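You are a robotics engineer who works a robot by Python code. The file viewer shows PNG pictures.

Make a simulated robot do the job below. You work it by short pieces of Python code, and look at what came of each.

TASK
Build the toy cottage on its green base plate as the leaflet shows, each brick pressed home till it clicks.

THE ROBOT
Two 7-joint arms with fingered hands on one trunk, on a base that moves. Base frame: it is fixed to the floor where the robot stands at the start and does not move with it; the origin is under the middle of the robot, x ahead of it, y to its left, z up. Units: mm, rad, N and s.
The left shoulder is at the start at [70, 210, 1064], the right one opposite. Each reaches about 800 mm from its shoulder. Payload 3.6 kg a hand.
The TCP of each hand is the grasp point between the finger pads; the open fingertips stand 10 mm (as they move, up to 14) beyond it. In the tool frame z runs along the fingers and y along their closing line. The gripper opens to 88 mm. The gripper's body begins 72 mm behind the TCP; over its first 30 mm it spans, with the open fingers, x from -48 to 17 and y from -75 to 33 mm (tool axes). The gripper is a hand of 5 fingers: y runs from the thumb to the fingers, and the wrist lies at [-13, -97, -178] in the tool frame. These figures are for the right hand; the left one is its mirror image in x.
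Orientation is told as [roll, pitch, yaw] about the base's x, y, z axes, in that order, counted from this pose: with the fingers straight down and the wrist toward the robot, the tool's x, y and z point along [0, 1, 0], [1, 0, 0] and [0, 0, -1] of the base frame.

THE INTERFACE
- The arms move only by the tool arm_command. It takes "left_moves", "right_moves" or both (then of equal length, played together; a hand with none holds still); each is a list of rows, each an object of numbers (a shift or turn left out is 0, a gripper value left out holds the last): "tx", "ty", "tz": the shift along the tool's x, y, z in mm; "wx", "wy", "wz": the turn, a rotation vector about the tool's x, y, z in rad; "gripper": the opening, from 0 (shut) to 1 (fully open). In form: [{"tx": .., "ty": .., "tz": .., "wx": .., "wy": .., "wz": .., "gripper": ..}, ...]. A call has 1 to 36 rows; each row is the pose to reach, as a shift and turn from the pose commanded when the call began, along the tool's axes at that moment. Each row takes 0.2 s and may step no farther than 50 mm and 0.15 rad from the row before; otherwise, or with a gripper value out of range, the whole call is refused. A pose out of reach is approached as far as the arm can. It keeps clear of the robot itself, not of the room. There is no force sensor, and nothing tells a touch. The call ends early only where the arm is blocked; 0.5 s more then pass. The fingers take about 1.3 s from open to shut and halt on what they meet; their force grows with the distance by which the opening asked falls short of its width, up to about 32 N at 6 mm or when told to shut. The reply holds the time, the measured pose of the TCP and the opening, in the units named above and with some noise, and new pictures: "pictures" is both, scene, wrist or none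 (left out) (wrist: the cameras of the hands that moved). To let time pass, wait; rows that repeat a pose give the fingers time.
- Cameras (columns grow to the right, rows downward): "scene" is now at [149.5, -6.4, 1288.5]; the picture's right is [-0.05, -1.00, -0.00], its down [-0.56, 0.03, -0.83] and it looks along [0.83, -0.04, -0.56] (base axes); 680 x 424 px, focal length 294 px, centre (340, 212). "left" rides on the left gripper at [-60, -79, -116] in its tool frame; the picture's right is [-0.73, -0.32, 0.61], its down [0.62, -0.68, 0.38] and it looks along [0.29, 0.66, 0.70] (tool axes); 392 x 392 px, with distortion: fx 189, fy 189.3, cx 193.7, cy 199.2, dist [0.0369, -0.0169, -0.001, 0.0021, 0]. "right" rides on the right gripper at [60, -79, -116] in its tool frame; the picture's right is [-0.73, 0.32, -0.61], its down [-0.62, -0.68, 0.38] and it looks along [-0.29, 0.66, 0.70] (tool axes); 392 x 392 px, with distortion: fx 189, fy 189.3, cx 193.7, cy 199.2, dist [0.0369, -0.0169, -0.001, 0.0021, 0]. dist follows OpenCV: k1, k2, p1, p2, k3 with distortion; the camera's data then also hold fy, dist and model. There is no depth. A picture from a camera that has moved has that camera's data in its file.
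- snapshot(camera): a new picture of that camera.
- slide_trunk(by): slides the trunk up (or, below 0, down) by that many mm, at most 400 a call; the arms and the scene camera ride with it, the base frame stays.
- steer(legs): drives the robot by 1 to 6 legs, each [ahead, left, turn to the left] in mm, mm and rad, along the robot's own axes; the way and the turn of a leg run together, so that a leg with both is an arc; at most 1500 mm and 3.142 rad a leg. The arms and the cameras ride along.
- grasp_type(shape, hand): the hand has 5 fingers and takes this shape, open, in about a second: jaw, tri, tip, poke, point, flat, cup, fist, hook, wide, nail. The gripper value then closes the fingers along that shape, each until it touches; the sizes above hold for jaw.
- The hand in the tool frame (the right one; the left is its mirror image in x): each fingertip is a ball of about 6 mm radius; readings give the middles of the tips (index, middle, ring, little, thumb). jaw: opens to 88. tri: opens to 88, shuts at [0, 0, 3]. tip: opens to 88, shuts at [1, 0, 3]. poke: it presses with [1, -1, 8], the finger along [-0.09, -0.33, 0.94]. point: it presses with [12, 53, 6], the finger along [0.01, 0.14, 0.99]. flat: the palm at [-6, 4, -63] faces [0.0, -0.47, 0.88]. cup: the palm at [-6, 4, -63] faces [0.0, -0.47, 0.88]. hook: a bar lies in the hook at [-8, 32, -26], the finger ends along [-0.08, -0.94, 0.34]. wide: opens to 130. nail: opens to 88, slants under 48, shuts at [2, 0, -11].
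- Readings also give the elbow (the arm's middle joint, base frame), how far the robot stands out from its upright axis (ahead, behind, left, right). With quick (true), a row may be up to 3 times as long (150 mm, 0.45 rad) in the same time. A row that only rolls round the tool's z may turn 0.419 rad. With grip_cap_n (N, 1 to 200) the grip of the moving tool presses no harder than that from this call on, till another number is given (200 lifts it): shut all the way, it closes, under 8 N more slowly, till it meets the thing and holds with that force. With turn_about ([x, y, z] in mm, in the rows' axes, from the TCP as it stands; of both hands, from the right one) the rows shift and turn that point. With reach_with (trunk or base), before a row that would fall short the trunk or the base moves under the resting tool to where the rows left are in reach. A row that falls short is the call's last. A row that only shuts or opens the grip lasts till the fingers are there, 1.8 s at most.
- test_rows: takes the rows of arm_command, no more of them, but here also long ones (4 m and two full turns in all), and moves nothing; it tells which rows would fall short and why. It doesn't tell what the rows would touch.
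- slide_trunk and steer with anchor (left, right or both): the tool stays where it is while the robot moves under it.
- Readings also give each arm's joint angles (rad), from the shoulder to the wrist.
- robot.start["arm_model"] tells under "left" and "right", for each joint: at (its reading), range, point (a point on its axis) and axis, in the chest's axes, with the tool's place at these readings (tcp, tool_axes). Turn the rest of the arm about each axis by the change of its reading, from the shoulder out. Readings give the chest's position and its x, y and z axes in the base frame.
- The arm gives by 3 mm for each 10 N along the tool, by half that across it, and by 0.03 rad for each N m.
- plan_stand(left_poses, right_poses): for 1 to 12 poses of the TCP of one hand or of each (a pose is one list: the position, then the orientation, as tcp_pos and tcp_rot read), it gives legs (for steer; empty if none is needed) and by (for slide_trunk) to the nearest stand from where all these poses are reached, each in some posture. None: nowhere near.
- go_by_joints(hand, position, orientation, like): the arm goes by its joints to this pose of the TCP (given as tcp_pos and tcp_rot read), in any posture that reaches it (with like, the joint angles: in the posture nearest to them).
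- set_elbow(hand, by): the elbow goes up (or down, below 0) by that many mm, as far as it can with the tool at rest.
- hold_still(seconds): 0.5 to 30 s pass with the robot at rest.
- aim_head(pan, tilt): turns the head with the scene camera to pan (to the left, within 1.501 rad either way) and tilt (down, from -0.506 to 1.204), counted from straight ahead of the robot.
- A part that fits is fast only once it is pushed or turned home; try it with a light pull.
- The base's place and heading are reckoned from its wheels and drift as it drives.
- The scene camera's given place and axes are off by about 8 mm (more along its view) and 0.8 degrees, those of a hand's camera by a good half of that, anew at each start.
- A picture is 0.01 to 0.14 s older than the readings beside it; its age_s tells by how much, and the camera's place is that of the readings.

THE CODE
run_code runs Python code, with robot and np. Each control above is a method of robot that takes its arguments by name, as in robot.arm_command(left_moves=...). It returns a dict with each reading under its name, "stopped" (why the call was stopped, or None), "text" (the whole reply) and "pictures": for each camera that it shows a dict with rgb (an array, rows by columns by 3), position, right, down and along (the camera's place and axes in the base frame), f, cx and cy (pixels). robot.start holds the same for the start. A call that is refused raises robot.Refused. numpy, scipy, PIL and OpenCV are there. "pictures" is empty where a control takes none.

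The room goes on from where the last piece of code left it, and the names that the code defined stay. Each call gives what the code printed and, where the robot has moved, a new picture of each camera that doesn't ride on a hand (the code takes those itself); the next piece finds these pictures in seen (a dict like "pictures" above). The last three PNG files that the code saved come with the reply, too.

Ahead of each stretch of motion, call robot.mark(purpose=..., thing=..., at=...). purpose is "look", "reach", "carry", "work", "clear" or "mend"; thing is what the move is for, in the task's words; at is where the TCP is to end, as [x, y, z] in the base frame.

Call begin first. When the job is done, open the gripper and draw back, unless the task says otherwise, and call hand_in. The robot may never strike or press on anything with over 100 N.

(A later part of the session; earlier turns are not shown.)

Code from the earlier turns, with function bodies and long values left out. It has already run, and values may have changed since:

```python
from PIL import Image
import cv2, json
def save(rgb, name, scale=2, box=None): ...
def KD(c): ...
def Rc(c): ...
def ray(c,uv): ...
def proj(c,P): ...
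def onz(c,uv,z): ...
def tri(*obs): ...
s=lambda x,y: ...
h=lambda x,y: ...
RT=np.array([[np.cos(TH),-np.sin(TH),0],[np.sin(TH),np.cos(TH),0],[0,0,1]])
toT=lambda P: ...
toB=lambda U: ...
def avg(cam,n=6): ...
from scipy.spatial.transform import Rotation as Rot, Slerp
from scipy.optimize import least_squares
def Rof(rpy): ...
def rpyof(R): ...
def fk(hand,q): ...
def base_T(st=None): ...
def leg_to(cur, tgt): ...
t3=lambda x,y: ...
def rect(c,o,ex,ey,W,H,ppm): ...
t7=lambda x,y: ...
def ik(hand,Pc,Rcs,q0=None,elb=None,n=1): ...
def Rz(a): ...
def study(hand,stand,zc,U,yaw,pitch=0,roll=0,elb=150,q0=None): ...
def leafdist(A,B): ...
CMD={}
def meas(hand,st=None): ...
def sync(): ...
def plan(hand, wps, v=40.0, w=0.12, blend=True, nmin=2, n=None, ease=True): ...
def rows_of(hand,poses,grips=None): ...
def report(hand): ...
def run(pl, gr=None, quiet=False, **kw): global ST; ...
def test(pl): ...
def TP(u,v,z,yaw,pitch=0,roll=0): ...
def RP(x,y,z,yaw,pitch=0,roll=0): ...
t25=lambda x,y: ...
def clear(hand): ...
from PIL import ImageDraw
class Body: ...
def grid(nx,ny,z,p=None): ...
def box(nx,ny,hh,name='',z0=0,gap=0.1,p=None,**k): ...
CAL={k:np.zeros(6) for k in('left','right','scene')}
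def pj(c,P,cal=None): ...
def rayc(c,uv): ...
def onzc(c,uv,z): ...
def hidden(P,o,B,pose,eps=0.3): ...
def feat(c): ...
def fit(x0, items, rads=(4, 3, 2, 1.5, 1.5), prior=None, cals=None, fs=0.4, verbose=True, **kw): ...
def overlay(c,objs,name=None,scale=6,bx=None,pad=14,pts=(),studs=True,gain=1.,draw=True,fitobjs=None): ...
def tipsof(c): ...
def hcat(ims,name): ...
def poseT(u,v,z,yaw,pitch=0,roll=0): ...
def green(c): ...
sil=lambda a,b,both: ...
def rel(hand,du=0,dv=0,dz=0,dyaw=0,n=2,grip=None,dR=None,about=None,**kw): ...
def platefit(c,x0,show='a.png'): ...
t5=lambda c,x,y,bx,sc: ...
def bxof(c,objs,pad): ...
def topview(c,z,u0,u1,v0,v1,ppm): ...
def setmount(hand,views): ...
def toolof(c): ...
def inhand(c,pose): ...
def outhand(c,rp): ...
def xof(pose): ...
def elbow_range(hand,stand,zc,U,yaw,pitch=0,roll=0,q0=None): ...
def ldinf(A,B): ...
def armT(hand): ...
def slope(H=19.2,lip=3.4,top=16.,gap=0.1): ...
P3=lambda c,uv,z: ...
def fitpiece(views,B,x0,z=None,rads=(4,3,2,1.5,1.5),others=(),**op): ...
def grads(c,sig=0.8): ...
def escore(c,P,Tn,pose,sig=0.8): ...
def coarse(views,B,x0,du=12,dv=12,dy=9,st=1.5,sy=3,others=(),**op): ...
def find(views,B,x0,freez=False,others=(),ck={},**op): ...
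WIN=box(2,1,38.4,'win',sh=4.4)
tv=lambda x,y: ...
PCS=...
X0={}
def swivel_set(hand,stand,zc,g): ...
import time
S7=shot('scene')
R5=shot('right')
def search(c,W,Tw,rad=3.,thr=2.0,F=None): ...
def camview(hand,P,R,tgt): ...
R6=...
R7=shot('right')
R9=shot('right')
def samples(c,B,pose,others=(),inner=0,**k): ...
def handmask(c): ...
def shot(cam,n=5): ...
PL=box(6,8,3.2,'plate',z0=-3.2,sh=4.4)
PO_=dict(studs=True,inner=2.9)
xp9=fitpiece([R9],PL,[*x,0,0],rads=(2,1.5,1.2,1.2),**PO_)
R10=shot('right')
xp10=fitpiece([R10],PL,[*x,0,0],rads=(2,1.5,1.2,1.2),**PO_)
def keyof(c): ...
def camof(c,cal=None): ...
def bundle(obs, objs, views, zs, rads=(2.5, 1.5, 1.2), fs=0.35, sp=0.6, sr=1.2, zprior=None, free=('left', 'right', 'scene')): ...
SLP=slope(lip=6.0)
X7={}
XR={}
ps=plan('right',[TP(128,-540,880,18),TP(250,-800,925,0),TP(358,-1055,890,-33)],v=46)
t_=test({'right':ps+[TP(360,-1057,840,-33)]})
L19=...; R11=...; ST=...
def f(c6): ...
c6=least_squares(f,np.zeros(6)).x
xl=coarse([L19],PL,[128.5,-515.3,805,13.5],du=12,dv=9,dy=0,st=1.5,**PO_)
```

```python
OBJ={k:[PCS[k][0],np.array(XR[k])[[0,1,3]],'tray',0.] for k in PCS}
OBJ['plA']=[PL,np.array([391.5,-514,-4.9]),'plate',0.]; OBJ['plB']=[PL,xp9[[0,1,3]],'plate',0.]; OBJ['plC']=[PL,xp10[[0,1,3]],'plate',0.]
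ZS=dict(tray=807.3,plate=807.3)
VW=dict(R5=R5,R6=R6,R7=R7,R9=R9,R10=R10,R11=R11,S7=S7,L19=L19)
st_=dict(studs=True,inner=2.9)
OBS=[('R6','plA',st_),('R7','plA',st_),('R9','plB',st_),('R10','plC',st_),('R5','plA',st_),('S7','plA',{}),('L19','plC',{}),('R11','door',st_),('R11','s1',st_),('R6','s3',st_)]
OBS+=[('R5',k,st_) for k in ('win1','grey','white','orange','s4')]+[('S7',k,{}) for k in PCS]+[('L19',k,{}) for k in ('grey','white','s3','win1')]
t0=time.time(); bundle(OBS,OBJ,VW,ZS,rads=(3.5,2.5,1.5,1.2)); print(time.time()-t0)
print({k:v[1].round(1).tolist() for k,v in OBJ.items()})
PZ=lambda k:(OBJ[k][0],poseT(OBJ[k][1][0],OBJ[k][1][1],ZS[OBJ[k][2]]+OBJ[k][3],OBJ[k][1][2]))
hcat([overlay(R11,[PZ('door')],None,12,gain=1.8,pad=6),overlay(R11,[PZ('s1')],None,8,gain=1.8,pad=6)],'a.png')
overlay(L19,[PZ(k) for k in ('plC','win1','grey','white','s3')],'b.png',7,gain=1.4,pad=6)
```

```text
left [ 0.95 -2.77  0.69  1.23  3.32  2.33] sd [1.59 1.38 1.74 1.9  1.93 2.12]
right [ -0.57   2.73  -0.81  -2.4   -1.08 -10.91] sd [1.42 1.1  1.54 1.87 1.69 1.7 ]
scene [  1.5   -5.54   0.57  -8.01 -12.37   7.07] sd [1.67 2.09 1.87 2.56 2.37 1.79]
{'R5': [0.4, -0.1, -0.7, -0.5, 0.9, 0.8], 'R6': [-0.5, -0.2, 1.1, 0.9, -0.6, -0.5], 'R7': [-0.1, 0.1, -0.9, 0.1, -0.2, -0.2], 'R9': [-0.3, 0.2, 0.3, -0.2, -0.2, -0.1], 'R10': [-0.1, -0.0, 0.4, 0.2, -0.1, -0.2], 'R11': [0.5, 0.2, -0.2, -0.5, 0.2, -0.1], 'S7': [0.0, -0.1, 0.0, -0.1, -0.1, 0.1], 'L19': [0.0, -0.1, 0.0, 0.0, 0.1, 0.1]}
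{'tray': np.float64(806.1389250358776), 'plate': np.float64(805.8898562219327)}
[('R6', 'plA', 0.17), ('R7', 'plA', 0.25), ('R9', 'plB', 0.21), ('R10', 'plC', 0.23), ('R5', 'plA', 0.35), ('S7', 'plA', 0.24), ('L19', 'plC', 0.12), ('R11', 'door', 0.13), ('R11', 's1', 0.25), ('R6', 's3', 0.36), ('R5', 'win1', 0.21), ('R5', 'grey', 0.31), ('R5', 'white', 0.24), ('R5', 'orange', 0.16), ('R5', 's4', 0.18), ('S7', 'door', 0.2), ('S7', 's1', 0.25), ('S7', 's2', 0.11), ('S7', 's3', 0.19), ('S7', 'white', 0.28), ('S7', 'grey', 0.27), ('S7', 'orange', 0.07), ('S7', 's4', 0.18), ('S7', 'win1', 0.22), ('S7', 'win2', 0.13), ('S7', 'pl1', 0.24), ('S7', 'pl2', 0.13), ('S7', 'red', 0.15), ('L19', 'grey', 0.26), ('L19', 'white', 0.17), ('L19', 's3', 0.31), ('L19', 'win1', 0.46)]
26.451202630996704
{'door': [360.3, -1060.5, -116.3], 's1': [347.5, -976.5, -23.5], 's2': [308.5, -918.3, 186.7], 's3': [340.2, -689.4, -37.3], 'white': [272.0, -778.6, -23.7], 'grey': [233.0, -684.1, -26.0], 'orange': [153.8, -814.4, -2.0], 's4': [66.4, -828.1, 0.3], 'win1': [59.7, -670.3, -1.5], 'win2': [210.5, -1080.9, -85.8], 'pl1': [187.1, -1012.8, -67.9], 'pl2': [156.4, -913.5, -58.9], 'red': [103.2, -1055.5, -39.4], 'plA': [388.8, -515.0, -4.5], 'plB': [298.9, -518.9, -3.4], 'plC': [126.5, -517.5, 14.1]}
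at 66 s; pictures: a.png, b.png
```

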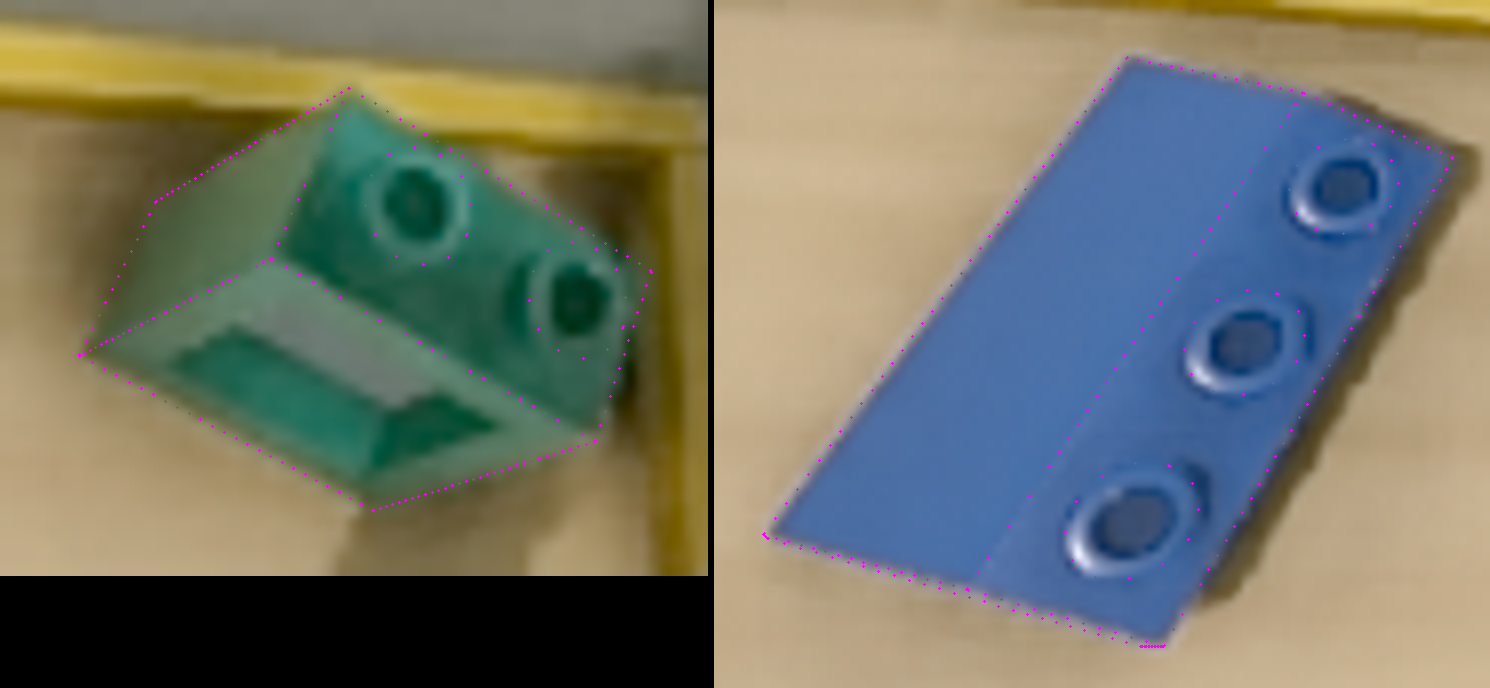

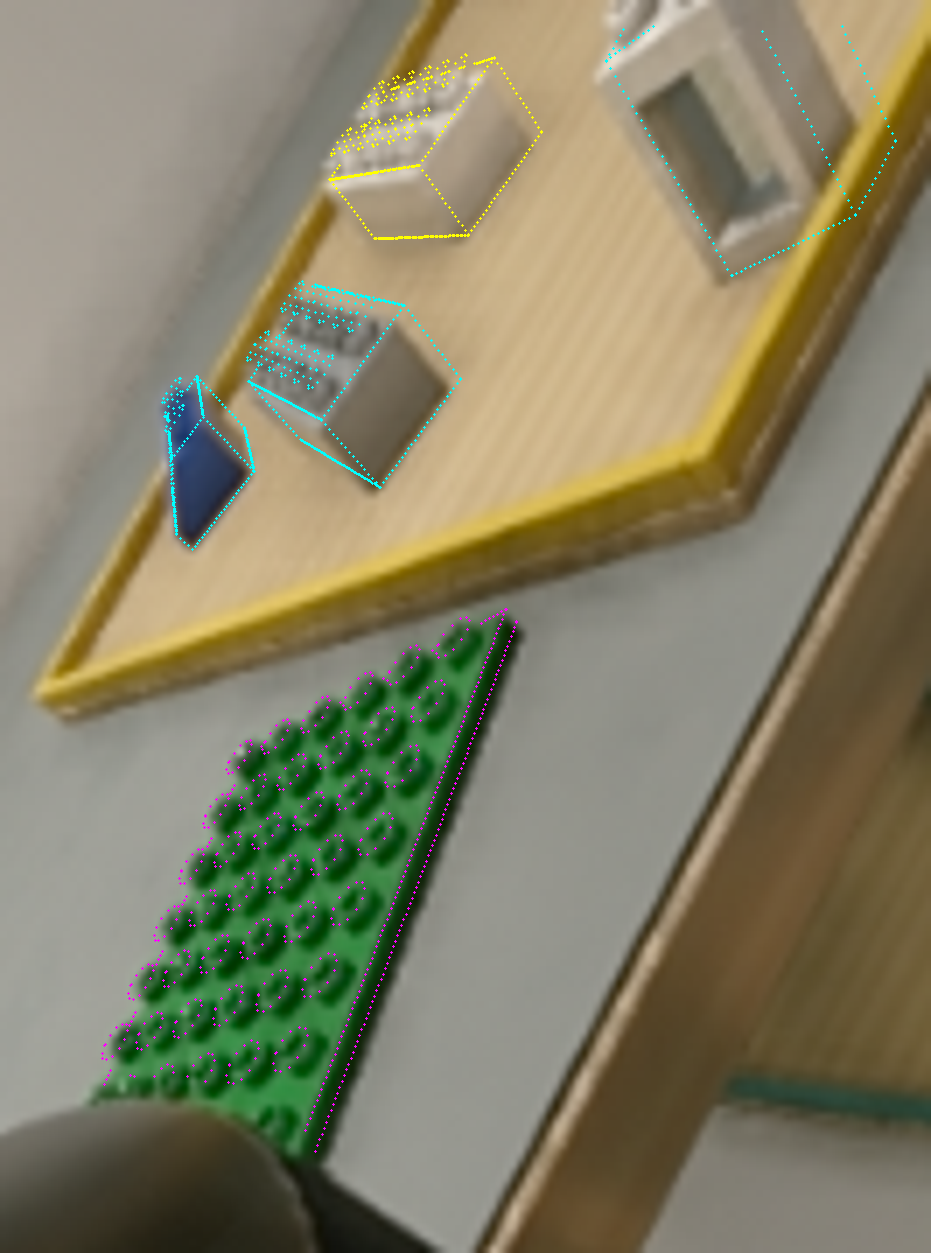

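```python
def tool2(c):
    a,R=toolof(c); return (a+c['tool'][0])/2,R
def err(hand,c):
    return (tool2(c)[0]-CMD[hand][0])@RT
print(err('right',R11))
ps=plan('right',[TP(361,-1059,862,-26.3),TP(361,-1059,843,-26.3)],v=15)
run({'right':ps},{'right':0.42})
R12=shot('right'); print(err('right',R12),ST['right_fingertips'])
xd=find([R12],WIN,[360.3,-1060.5,806.1,-116.3],ck=dict(du=4,dv=4,dy=4,st=0.5,sy=1),**st_); print(xd)
print('door in hand',inhand(R12,poseT(*xd))[0])
overlay(R12,[(WIN,poseT(*xd))],'a.png',11,gain=1.8,pad=26,pts=tipsof(R12))
```

```text
[-0.52 -2.9   0.72]
right T [  361.19 -1060.78   842.3 ] rpy [  0.     0.17 -26.31] meas-cmd [ 0.19 -1.78 -0.7 ] [ 0.08  0.15 -0.01] open 37.1 elbowT [   4. -941. 1118.] q [ 0.99  1.06 -1.25  0.75  1.28 -0.62  0.4 ] stopped None
[ 0.15 -2.04 -0.05] [[7.2, 24.3, 3.2], [-6.7, 24.8, 4.7], [-21.7, -6.0, -47.4], [-30.7, -6.9, -51.8], [-0.4, -25.4, 2.9]]
edges n/median/inl [(124, 0.18, 0.91)]
[  359.16 -1060.24   806.1   -117.13]
door in hand [ 0.1 -2.2 37.5]
at 68 s; pictures: scene, a.png
```

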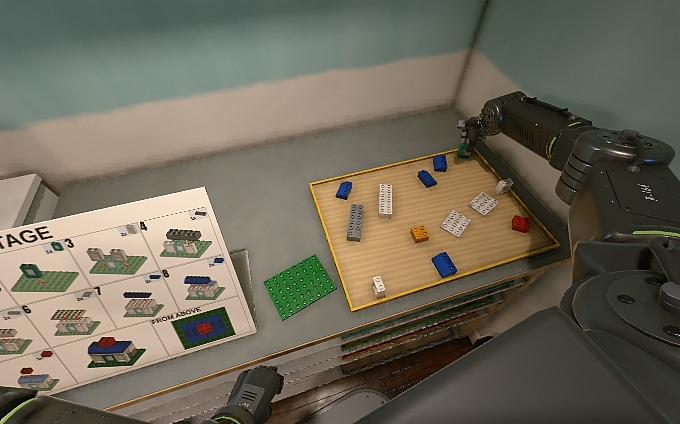

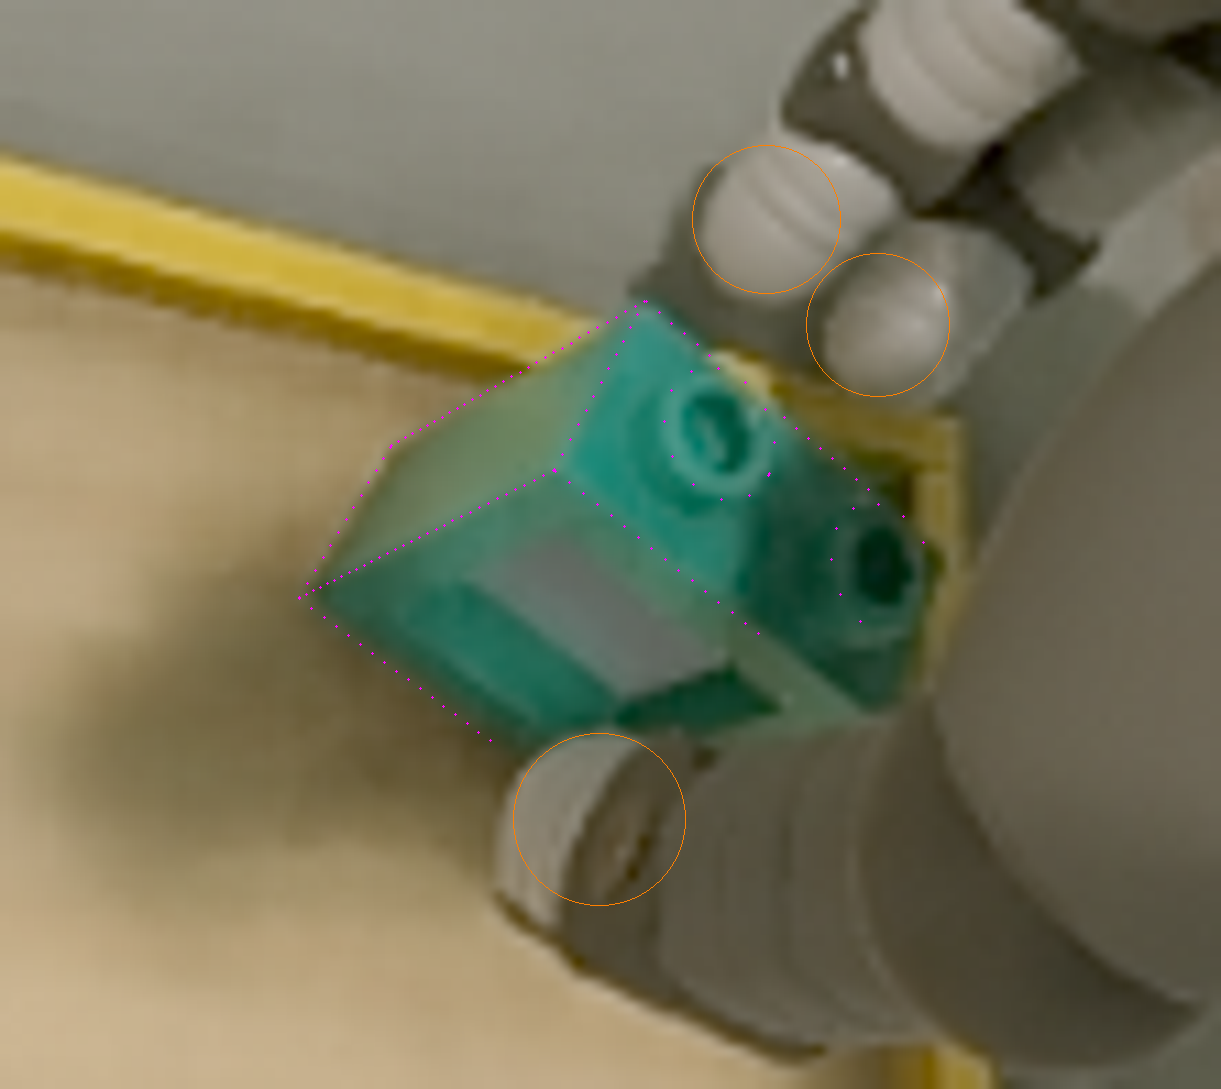

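```python
P,R=CMD['right']; P2=P+R@np.array([0,-1.5,0])
run({'right':[(P2,R),(P2,R)]},{'right':[0.33,0.0]},grip_cap_n=30); print(ST['right_fingertips'])
R13=shot('right'); 
def fit6(c,B,pose,zfix=None,rads=(2.5,2,1.5,1.2),others=(),tilt=4.,**op):
    x0=xof(pose)
    pr=lambda x:[(x[4]-x0[4])/tilt*0.35,(x[5]-x0[5])/tilt*0.35]+([] if zfix is None else [(x[2]-zfix[0])/zfix[1]*0.35])
    return fit(x0,lambda x:[(c,B,poseT(*x),others,op)],rads=rads,prior=pr)
def show_inhand(c,x):
    t,R=inhand(c,poseT(*x)); print('world',x,'in hand',t); return t,R
xd13=fit6(R13,WIN,poseT(*xd),**st_); rpd=show_inhand(R13,xd13); print(fit.sd)
overlay(R13,[(WIN,poseT(*xd13))],'a.png',11,gain=1.8,pad=26,pts=tipsof(R13))
```

```text
right T [  360.87 -1058.95   843.1 ] rpy [  0.     0.17 -26.31] meas-cmd [ 1.21 -0.61  0.1 ] [ 0.08  0.15 -0.01] open 7.9 elbowT [   4. -941. 1119.] q [ 0.99  1.07 -1.25  0.77  1.27 -0.62  0.41] stopped None
[[9.0, 10.3, 2.7], [-4.6, 11.3, 3.0], [-20.6, -6.7, -51.9], [-29.5, -7.2, -56.5], [-2.1, -9.8, 1.9]]
edges n/median/inl [(73, 0.29, 0.75)]
world [  358.98 -1060.5    802.9   -110.22     2.29    -3.66] in hand [-1.96 -0.86 39.86]
[0.22 0.4  0.83 0.44 0.3  0.44]
at 71 s; pictures: scene, a.png
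```

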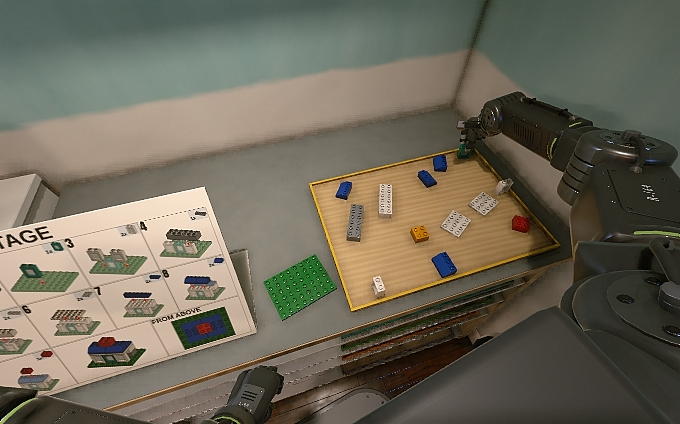

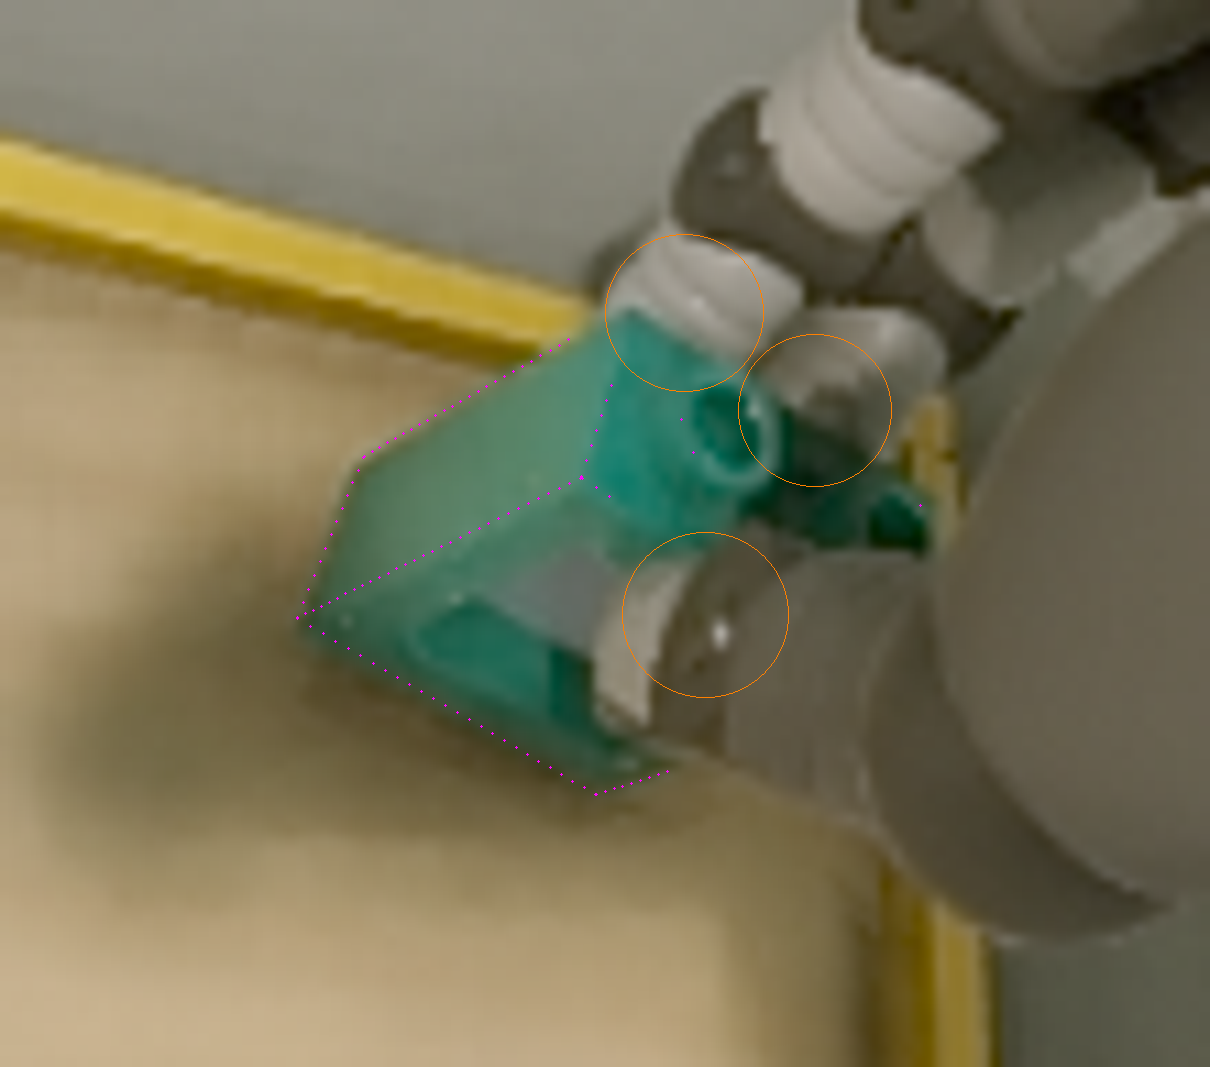

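```python
def thumbmask(c,extra=0):
    m=Image.new('L',(392,392)); D=ImageDraw.Draw(m); P,R=toolof(c)
    D.polygon([(392,190),(330,166),(268,150),(250,153),(240,195),(216,216),(205,240),(203,262),(212,285),(240,280),(276,262),(300,305),(345,335),(355,392),(392,392)],fill=1)
    tp=pj(c,P+R@(c['tips'][4]+[0.8,-1.5,0]))
    for s_ in np.linspace(0,1,14):
        q=tp*(1-s_)+np.array([222,262])*s_; r_=(10+extra)*(1-s_)+19*s_; D.ellipse([q[0]-r_,q[1]-r_,q[0]+r_,q[1]+r_],fill=1)
    return np.array(m)>0
robot.mark(purpose='carry',thing='door',at=toB([103,-523,843]).tolist())
rel('right',-4,4,22,n=3)
R14=shot('right'); R14['m2']=thumbmask(R14)
xd14=fit6(R14,WIN,outhand(R14,rpd),mask=R14['m2'],**st_); rpd=show_inhand(R14,xd14); print(fit.sd)
R14['mask']=R14['m2']
overlay(R14,[(WIN,poseT(*xd14))],'a.png',11,gain=1.8,pad=26,pts=tipsof(R14))
```

```text
right T [  358.02 -1054.41   865.1 ] rpy [  0.     0.17 -26.31] meas-cmd [ 2.37 -0.07  0.1 ] [ 0.08  0.15 -0.01] open 5.1 elbowT [  -8. -952. 1134.] q [ 1.05  1.14 -1.33  0.89  1.24 -0.66  0.51] stopped None
edges n/median/inl [(82, 0.42, 0.68)]
world [  356.02 -1056.18   826.32  -105.26     0.89    -1.31] in hand [-1.39  0.46 37.96]
[0.25 0.46 0.88 0.45 0.36 0.39]
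at 72 s; pictures: scene, a.png
```

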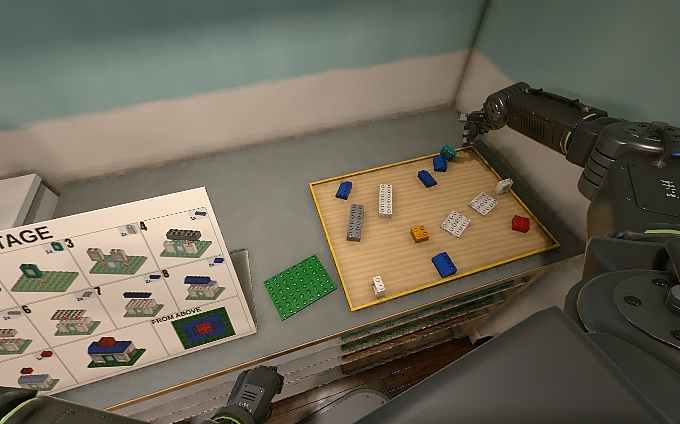

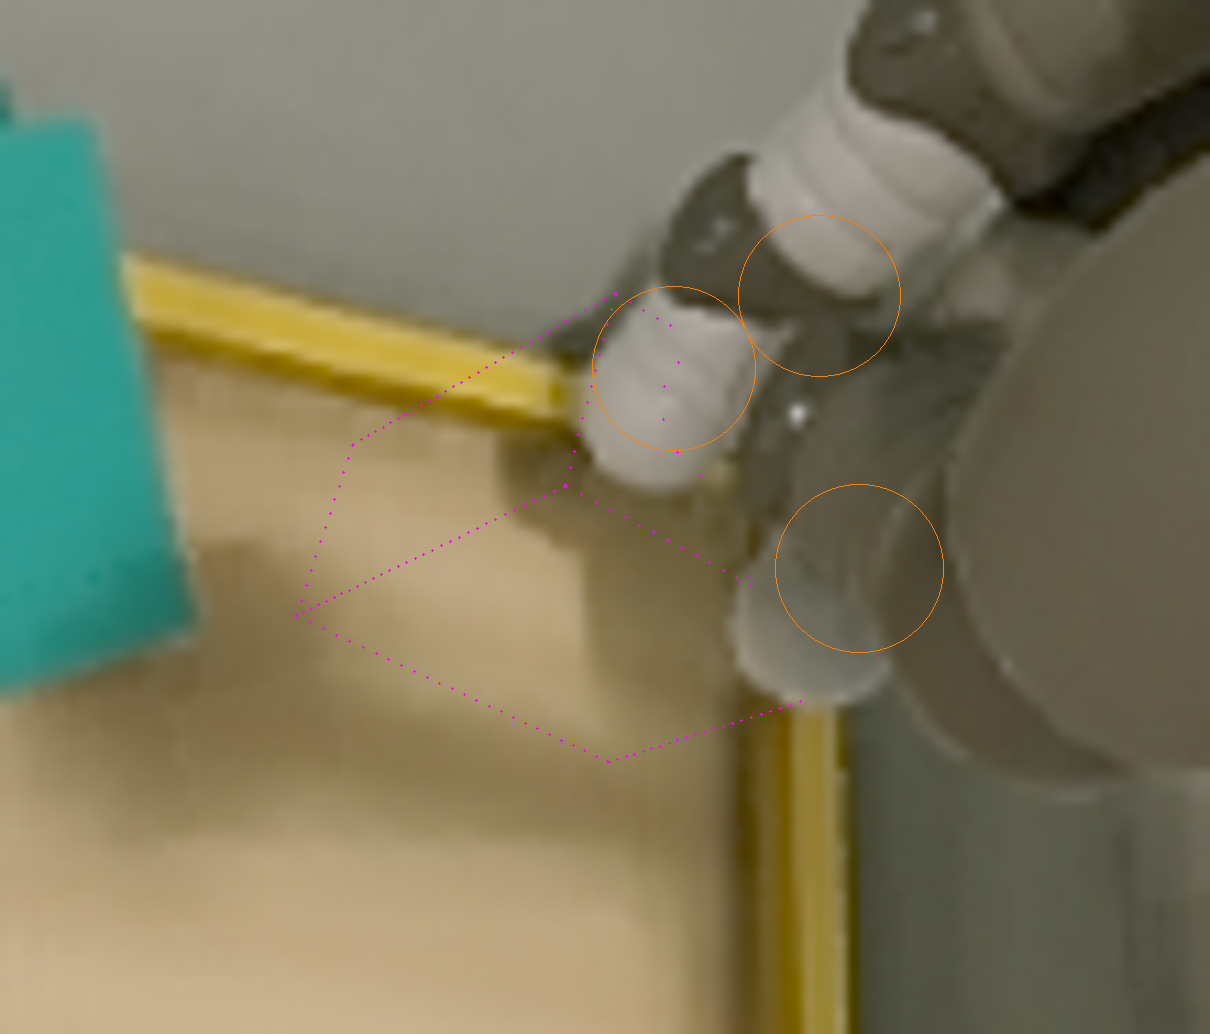

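```python
print(ST['right_fingertips'])
S11=shot('scene')
save(np.clip(255*(R14['rgb']/255)**0.7,0,255),'a.png',5,(20,150,260,350)); save(np.clip(255*(S11['rgb']/255)**0.7,0,255),'b.png',12,(410,120,500,195))
```

```text
[[7.4, 3.0, 0.6], [-8.3, -6.1, -7.4], [-20.2, -4.5, -54.8], [-30.8, -2.6, -58.8], [2.3, 11.4, -6.4]]
at 72 s; pictures: a.png, b.png
```

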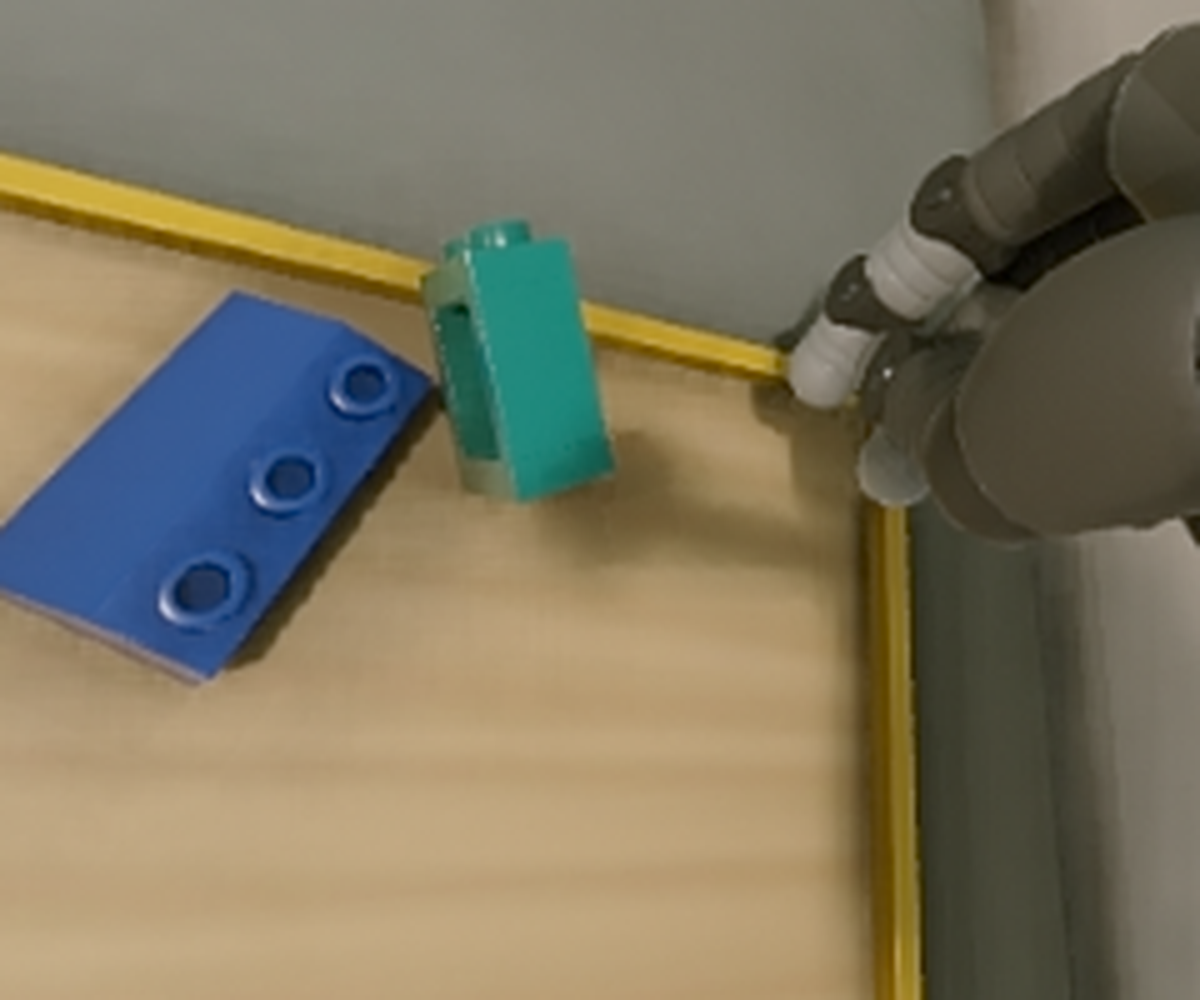

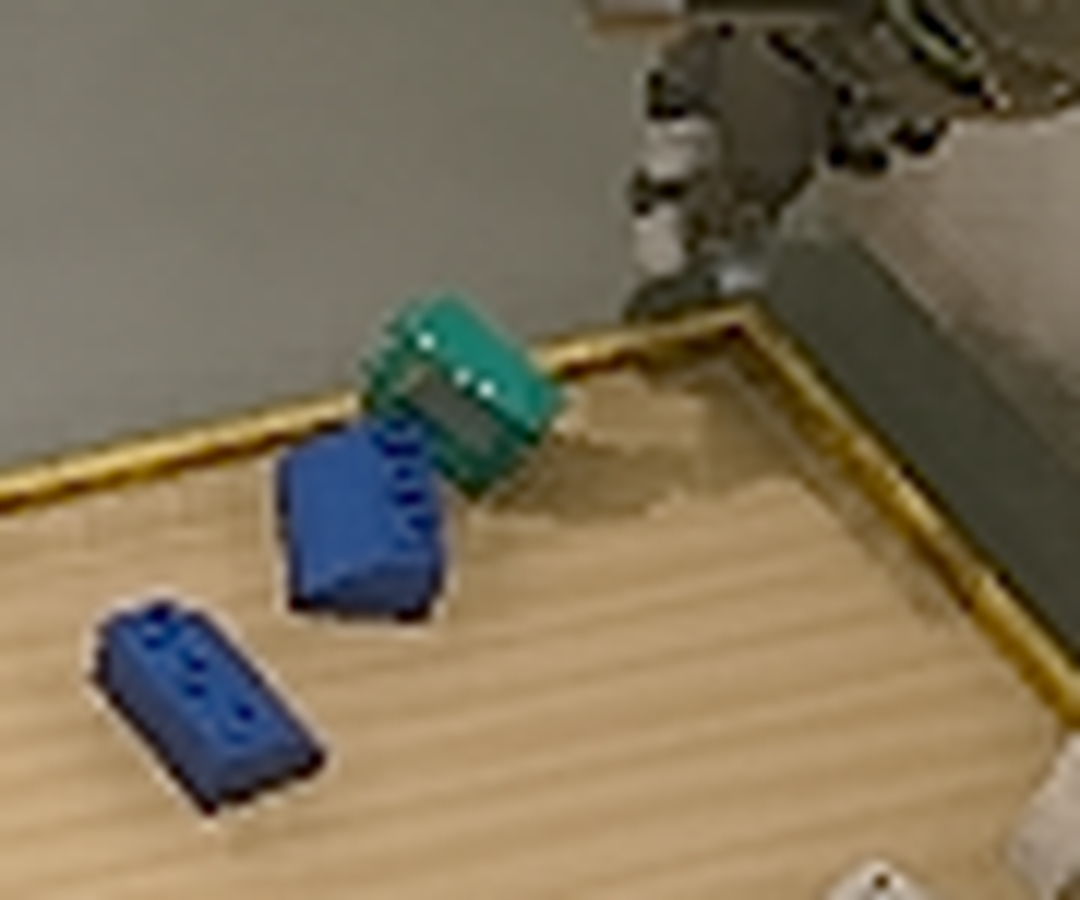

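```python
R14['mask']=handmask(R14)
ta=lambda x,y:(20+(x+.5)/5-.5,150+(y+.5)/5-.5); tb=lambda x,y:(410+(x+.5)/12-.5,120+(y+.5)/12-.5)
# door axes: z to the studs, x across the width (now up), y across the thickness
obs=[(R14,(16,8,38.4),ta(470,253)),(R14,(16,-8,38.4),ta(567,239)),(R14,(16,8,0),ta(521,502)),(R14,(16,-8,0),ta(615,472)),(R14,(-16,8,38.4),ta(423,275)),(R14,(-16,8,0),ta(463,490)),(S11,(-16,8,0),tb(476,499)),(S11,(16,-8,0),tb(563,392)),(S11,(16,-8,38.4),tb(452,292))]
best=None
for sg in (1,-1):
    def pose_r(x): return toB(x[:3]),RT@Rot.from_rotvec(x[3:]).as_matrix()
    def f(x):
        t,R=pose_r(x); return np.concatenate([pj(c,t+R@(np.array(p)*[1,sg,1]))-u for c,p,u in obs])
    zc=np.array([1,0.2,0]);zc/=np.linalg.norm(zc); xc=np.array([0,0,1.]); R0_=np.c_[xc,np.cross(zc,xc),zc]
    r_=least_squares(f,np.r_[360,-1015,825,Rot.from_matrix(R0_).as_rotvec()]); print(sg,r_.cost,r_.x)
    if best is None or r_.cost<best.cost: best=r_
xdo=fit(best.x*[1,1,1,57.3,57.3,57.3],lambda x:[(c,WIN,pose_r(x/[1,1,1,57.3,57.3,57.3]),[(SLP,PZ('s1')[1])],{}) for c in (R14,S11)],rads=(2,1.5,1.2))
pdo=pose_r(xdo/[1,1,1,57.3,57.3,57.3]); print(toT(pdo[0]),'\n',RT.T@pdo[1]); print(toT(WIN.V@pdo[1].T+pdo[0]))
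x1=find([R14],SLP,[*OBJ['s1'][1][:2],806.1,OBJ['s1'][1][2]],ck=dict(du=3,dv=3,dy=4,st=1,sy=2),**st_); print(x1)
hcat([overlay(R14,[(WIN,pdo)],None,11,gain=1.5,pad=8),overlay(S11,[(WIN,pdo)],None,24*30,gain=1.5,pad=6)],'a.png')
# the frame of the door's face, rectified from the picture before the grasp
pd_=poseT(*xd); n_=pd_[1][:,1]*np.sign((camof(R12)[0]-pd_[0])@pd_[1][:,1])
def rect2(c,o,ex,ey,W,H,ppm,gain=1.6):
    xs_,ys_=np.meshgrid(np.arange(int(W*ppm))/ppm,np.arange(int(H*ppm))/ppm); uv=pj(c,o+xs_[...,None]*ex+ys_[...,None]*ey).astype(np.float32)
    g=np.clip(cv2.remap(np.asarray(c['rgb']).astype(np.float32),uv[...,0],uv[...,1],cv2.INTER_CUBIC),0,255); return Image.fromarray((255*(g/255)**(1/gain)).astype(np.uint8))
pd11=PZ('door')[1]
hcat([rect2(c,p_[0]+n_*7.9-p_[1][:,0]*20+[0,0,42.4],p_[1][:,0],np.array([0,0,-1.]),40,46.4,12) for c,p_ in ((R12,pd_),(R11,pd11))],'b.png')
```

```text
1 69.65016357209325 [  346.47 -1018.87   828.06    -0.69     1.21    -0.18]
-1 3.4795385024450614 [  348.62 -1019.96   820.64    -1.74    -0.49    -2.26]
edges n/median/inl [(101, 0.26, 0.89), (114, 0.28, 0.86)]
[  347.77 -1019.11   822.67] 
 [[-0.26  0.4   0.88]
 [ 0.01 -0.91  0.42]
 [ 0.97  0.12  0.23]]
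[[  348.65 -1012.11   806.38]
 [  382.39  -995.99   815.12]
 [  355.02 -1026.45   808.21]
 [  388.76 -1010.33   816.96]
 [  340.52 -1011.78   837.12]
 [  374.26  -995.67   845.86]
 [  346.9  -1026.12   838.95]
 [  380.64 -1010.01   847.7 ]]
edges n/median/inl [(202, 0.34, 0.8)]
[ 346.09 -976.    806.1   -23.67]
at 72 s; pictures: a.png, b.png
```

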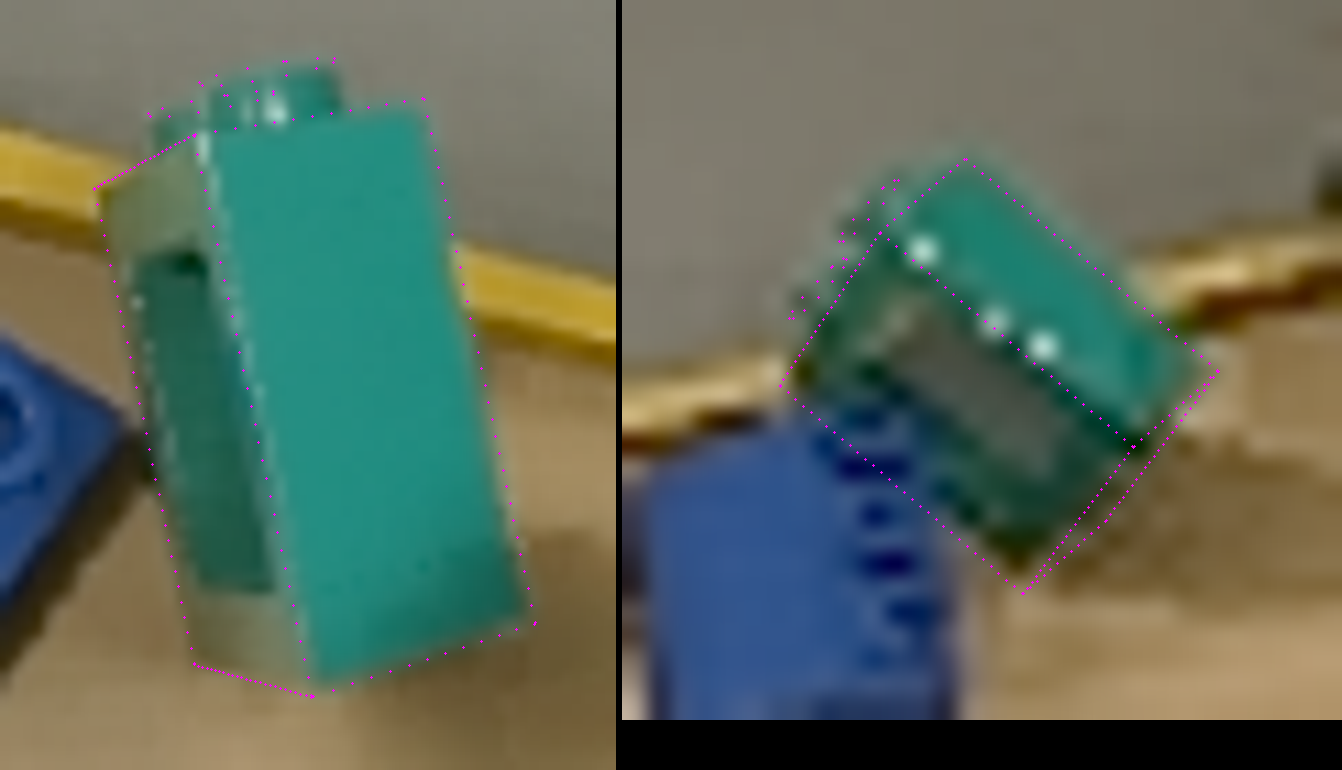

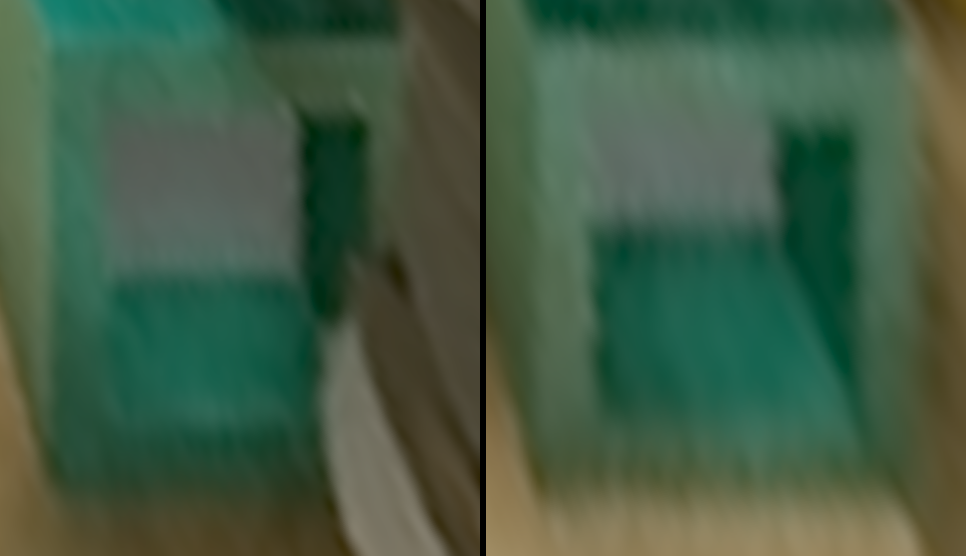

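```python
gp=pdo[0]+pdo[1]@np.array([8.5,0,29.5]); yv=pdo[1][:,1]
zv=np.array([0,0,-1.]); zv-=yv*(zv@yv); zv/=np.linalg.norm(zv); Rg=np.c_[np.cross(yv,zv),yv,zv]
Pg=gp-Rg@np.array([0.5,0,3]); print(toT(Pg),np.degrees(rpyof(RT.T@Rg)))
ps=plan('right',[(Pg-Rg[:,2]*26,Rg)],v=25)
t_=test({'right':ps+[(Pg,Rg)]})
if 'every row is in reach' in t_['text']:
    robot.mark(purpose='mend',thing='door',at=Pg.tolist())
    ST=robot.grasp_type(shape='tip',hand='right'); print(ST['right_fingertips'],ST['right_opening'])
    run({'right':ps},{'right':0.31},grip_cap_n=8); print(ST['right_fingertips'])
    R15=shot('right'); print(err('right',R15))
    overlay(R15,[(WIN,pdo),PZ('s1')],'a.png',8,gain=1.5,pad=35,pts=tipsof(R15),fitobjs=[(WIN,pdo)])
```

```text
[  370.92 -1006.53   840.58] [ -0.    -6.68 -66.04]
every row is in reach
right fingertips at the last pose, as now bent (base frame): [[1334.0, -612.0, 838.0], [1317.0, -622.0, 842.0], [1306.0, -632.0, 889.0], [1302.0, -640.0, 895.0], [1332.0, -618.0, 844.0]]
[[1.3, 48.3, 2.6], [-6.2, -5.2, -37.1], [-21.4, -5.9, -47.4], [-29.8, -6.6, -52.0], [-0.4, -46.2, 3.2]] 83.6
right T [  369.71 -1003.9    866.6 ] rpy [ -0.11  -6.82 -65.84] meas-cmd [ 0.02 -0.13  0.19] [-0.17  0.05  0.18] open 27.8 elbowT [  28. -918. 1122.] q [ 1.09  0.97 -1.34  1.01  0.62 -1.19  1.59] stopped None
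[[-0.2, 18.1, 3.5], [-7.2, -3.8, -38.9], [-20.9, -6.5, -45.9], [-31.1, -7.7, -51.8], [-0.5, -19.1, 1.4]]
[-0.94 -0.49  0.28]
at 75 s; pictures: scene, a.png
```

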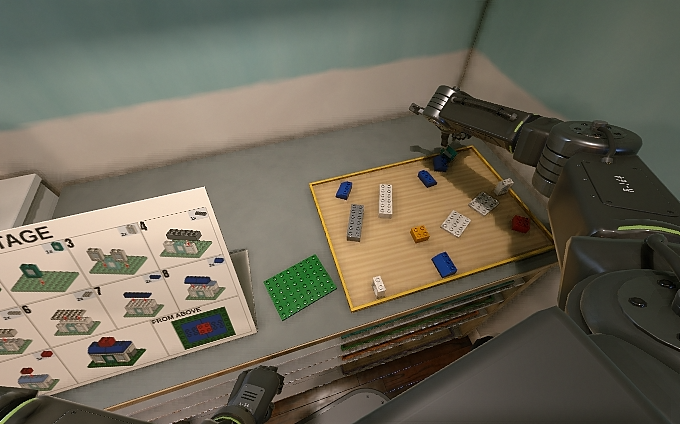

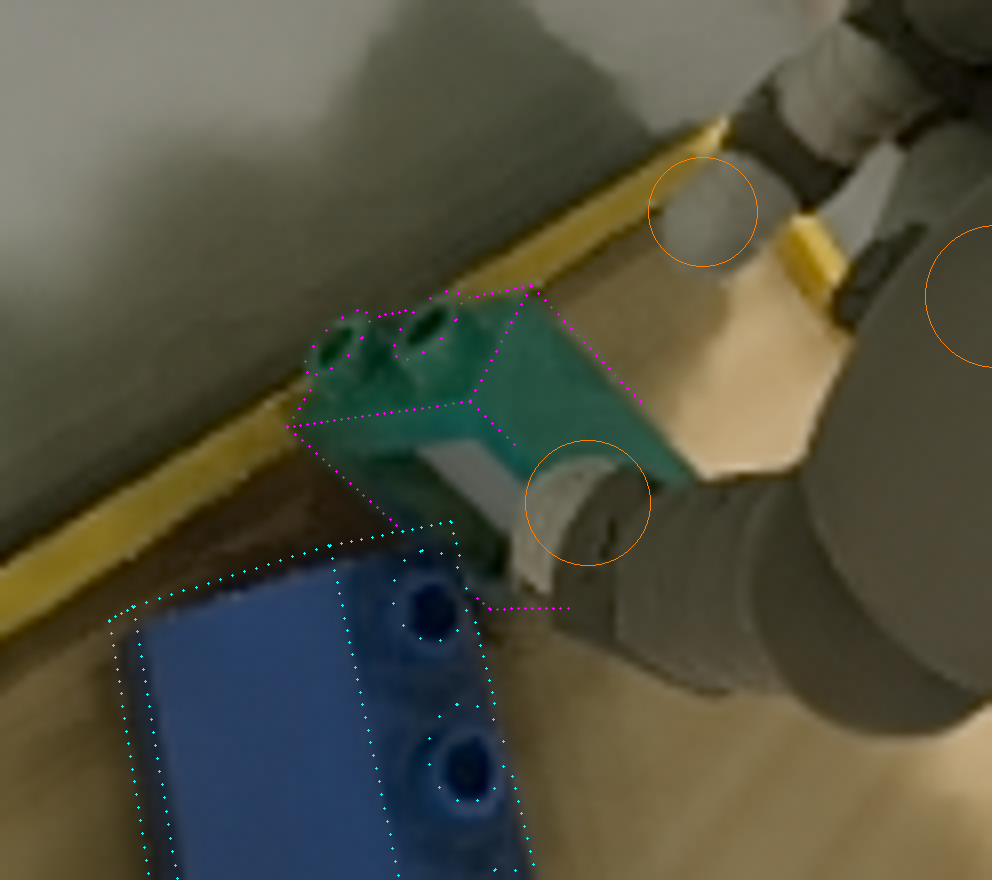

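```python
Pg2=Pg+RT@np.array([0.8,0.3,0])
run({'right':plan('right',[(Pg2,Rg)],v=12)})
R16=shot('right'); print(err('right',R16),ST['right_fingertips'])
def refit_free(views,B,pose,others=(),rads=(2.5,2,1.5,1.2),sp=3.,sr=4.,**op):
    t0_,R0_=pose; mk=lambda x:(t0_+x[:3],Rot.from_rotvec(x[3:],degrees=True).as_matrix()@R0_)
    x=fit(np.zeros(6),lambda x:[(c,B,mk(x),others,dict(op,mask=c.get('m2',c.get('mask')))) for c in views],rads=rads,prior=lambda x:0.35*x/np.r_[[sp]*3,[sr]*3])
    print('shift',x[:3]@RT,'turn',x[3:]@RT); return mk(x)
R16['m2']=thumbmask(R16,1)
p16=refit_free([R16],WIN,pdo); print('tips in door',np.array([(t-p16[0])@p16[1] for t,_ in tipsof(R16)])[[0,4]])
overlay(R16,[(WIN,p16)],'a.png',10,gain=1.7,pad=25,pts=tipsof(R16))
```

```text
right T [  371.94 -1005.9    841.4 ] rpy [ -0.17  -6.82 -65.9 ] meas-cmd [0.22 0.33 0.82] [-0.2   0.1   0.12] open 28.9 elbowT [  35. -905. 1107.] q [ 1.05  0.92 -1.34  0.93  0.61 -1.13  1.6 ] stopped None
[-0.68  0.82  0.52] [[0.4, 20.4, 2.3], [-7.2, -3.8, -38.9], [-20.9, -6.5, -45.9], [-30.8, -7.1, -51.1], [-0.5, -20.0, 1.5]]
edges n/median/inl [(63, 0.23, 0.97)]
shift [ 1.06 -0.83 -3.29] turn [0.74 0.58 0.24]
tips in door [[ 13.67  19.35  31.07]
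 [ 13.91 -21.06  30.3 ]]
at 76 s; pictures: scene, a.png
```

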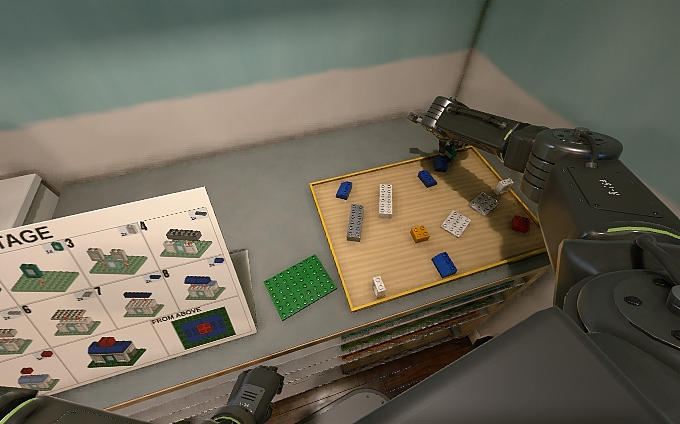

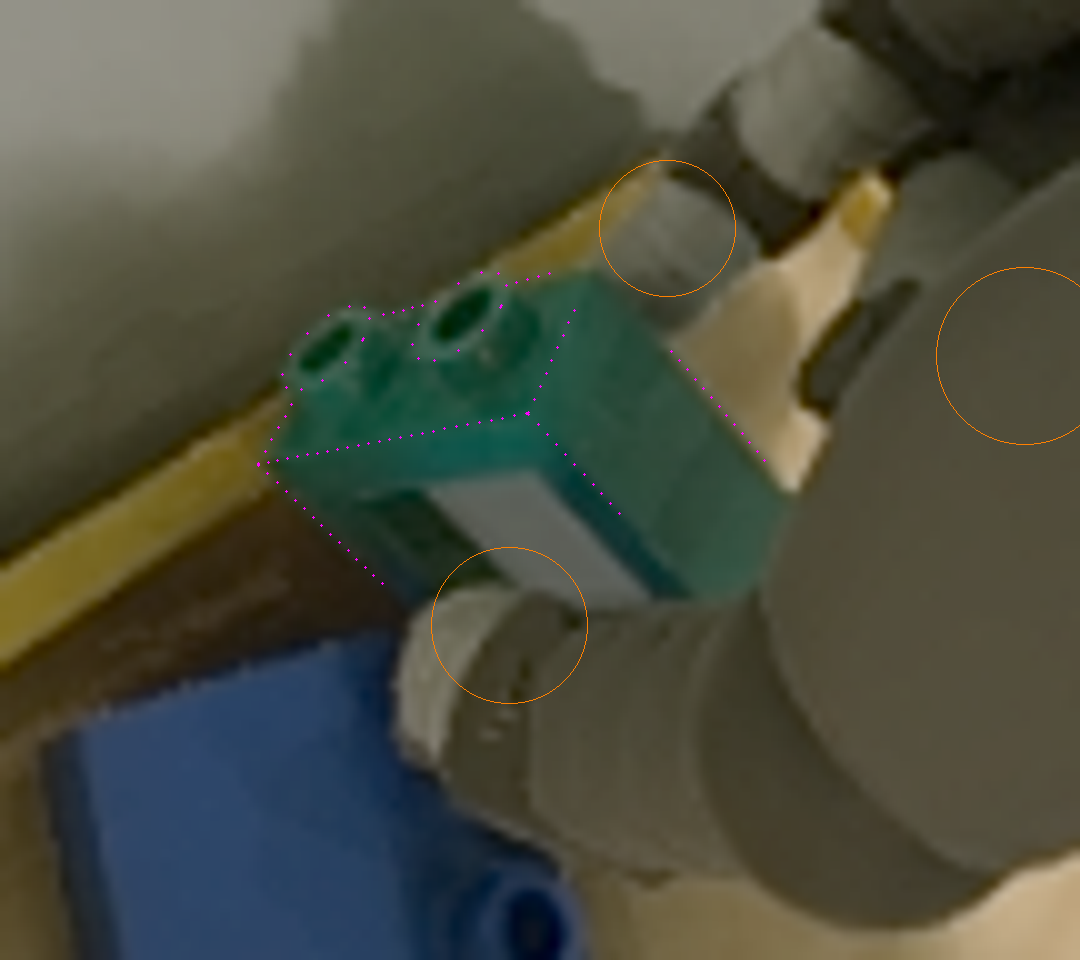

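```python
def tipsof(c):
    P,R=toolof(c); return [(P+R@t,6) for t in c['tips']]
def tipcrop(c,i,sc=9,hw=16):
    P=tipsof(c)[i][0]; u=pj(c,P,CAL['right']); u0=np.round(u).astype(int); bx=(u0[0]-hw,u0[1]-hw,u0[0]+hw,u0[1]+hw)
    g=np.asarray(c['rgb'],float); cr=g[bx[1]:bx[3],bx[0]:bx[2]]; cr=255*np.clip(cr/np.percentile(cr,98),0,1)**0.7
    im=Image.fromarray(cr.astype(np.uint8)).resize((2*hw*sc,2*hw*sc),Image.BICUBIC); D=ImageDraw.Draw(im)
    q=(u+0.5-bx[:2])*sc; rr=sc*6*189/np.linalg.norm(P-c['position']); D.ellipse([q[0]-rr,q[1]-rr,q[0]+rr,q[1]+rr],outline=(255,128,0)); D.text((2,2),str(c['tips'][i].round(0)),fill=(255,0,0)); return im
vs=[R5,R6,R7,R9,R10,R11,R12,R14,R15,R16]
def sheet(ims,n,name):
    w,h_=ims[0].size; im=Image.new('RGB',(w*n,h_*((len(ims)+n-1)//n)))
    for i,m in enumerate(ims): im.paste(m,(w*(i%n),h_*(i//n)))
    im.save(name)
sheet([tipcrop(c,0) for c in vs],5,'a.png'); sheet([tipcrop(c,4,7,21) for c in vs],5,'b.png')
```

```text
at 76 s; pictures: a.png, b.png
```

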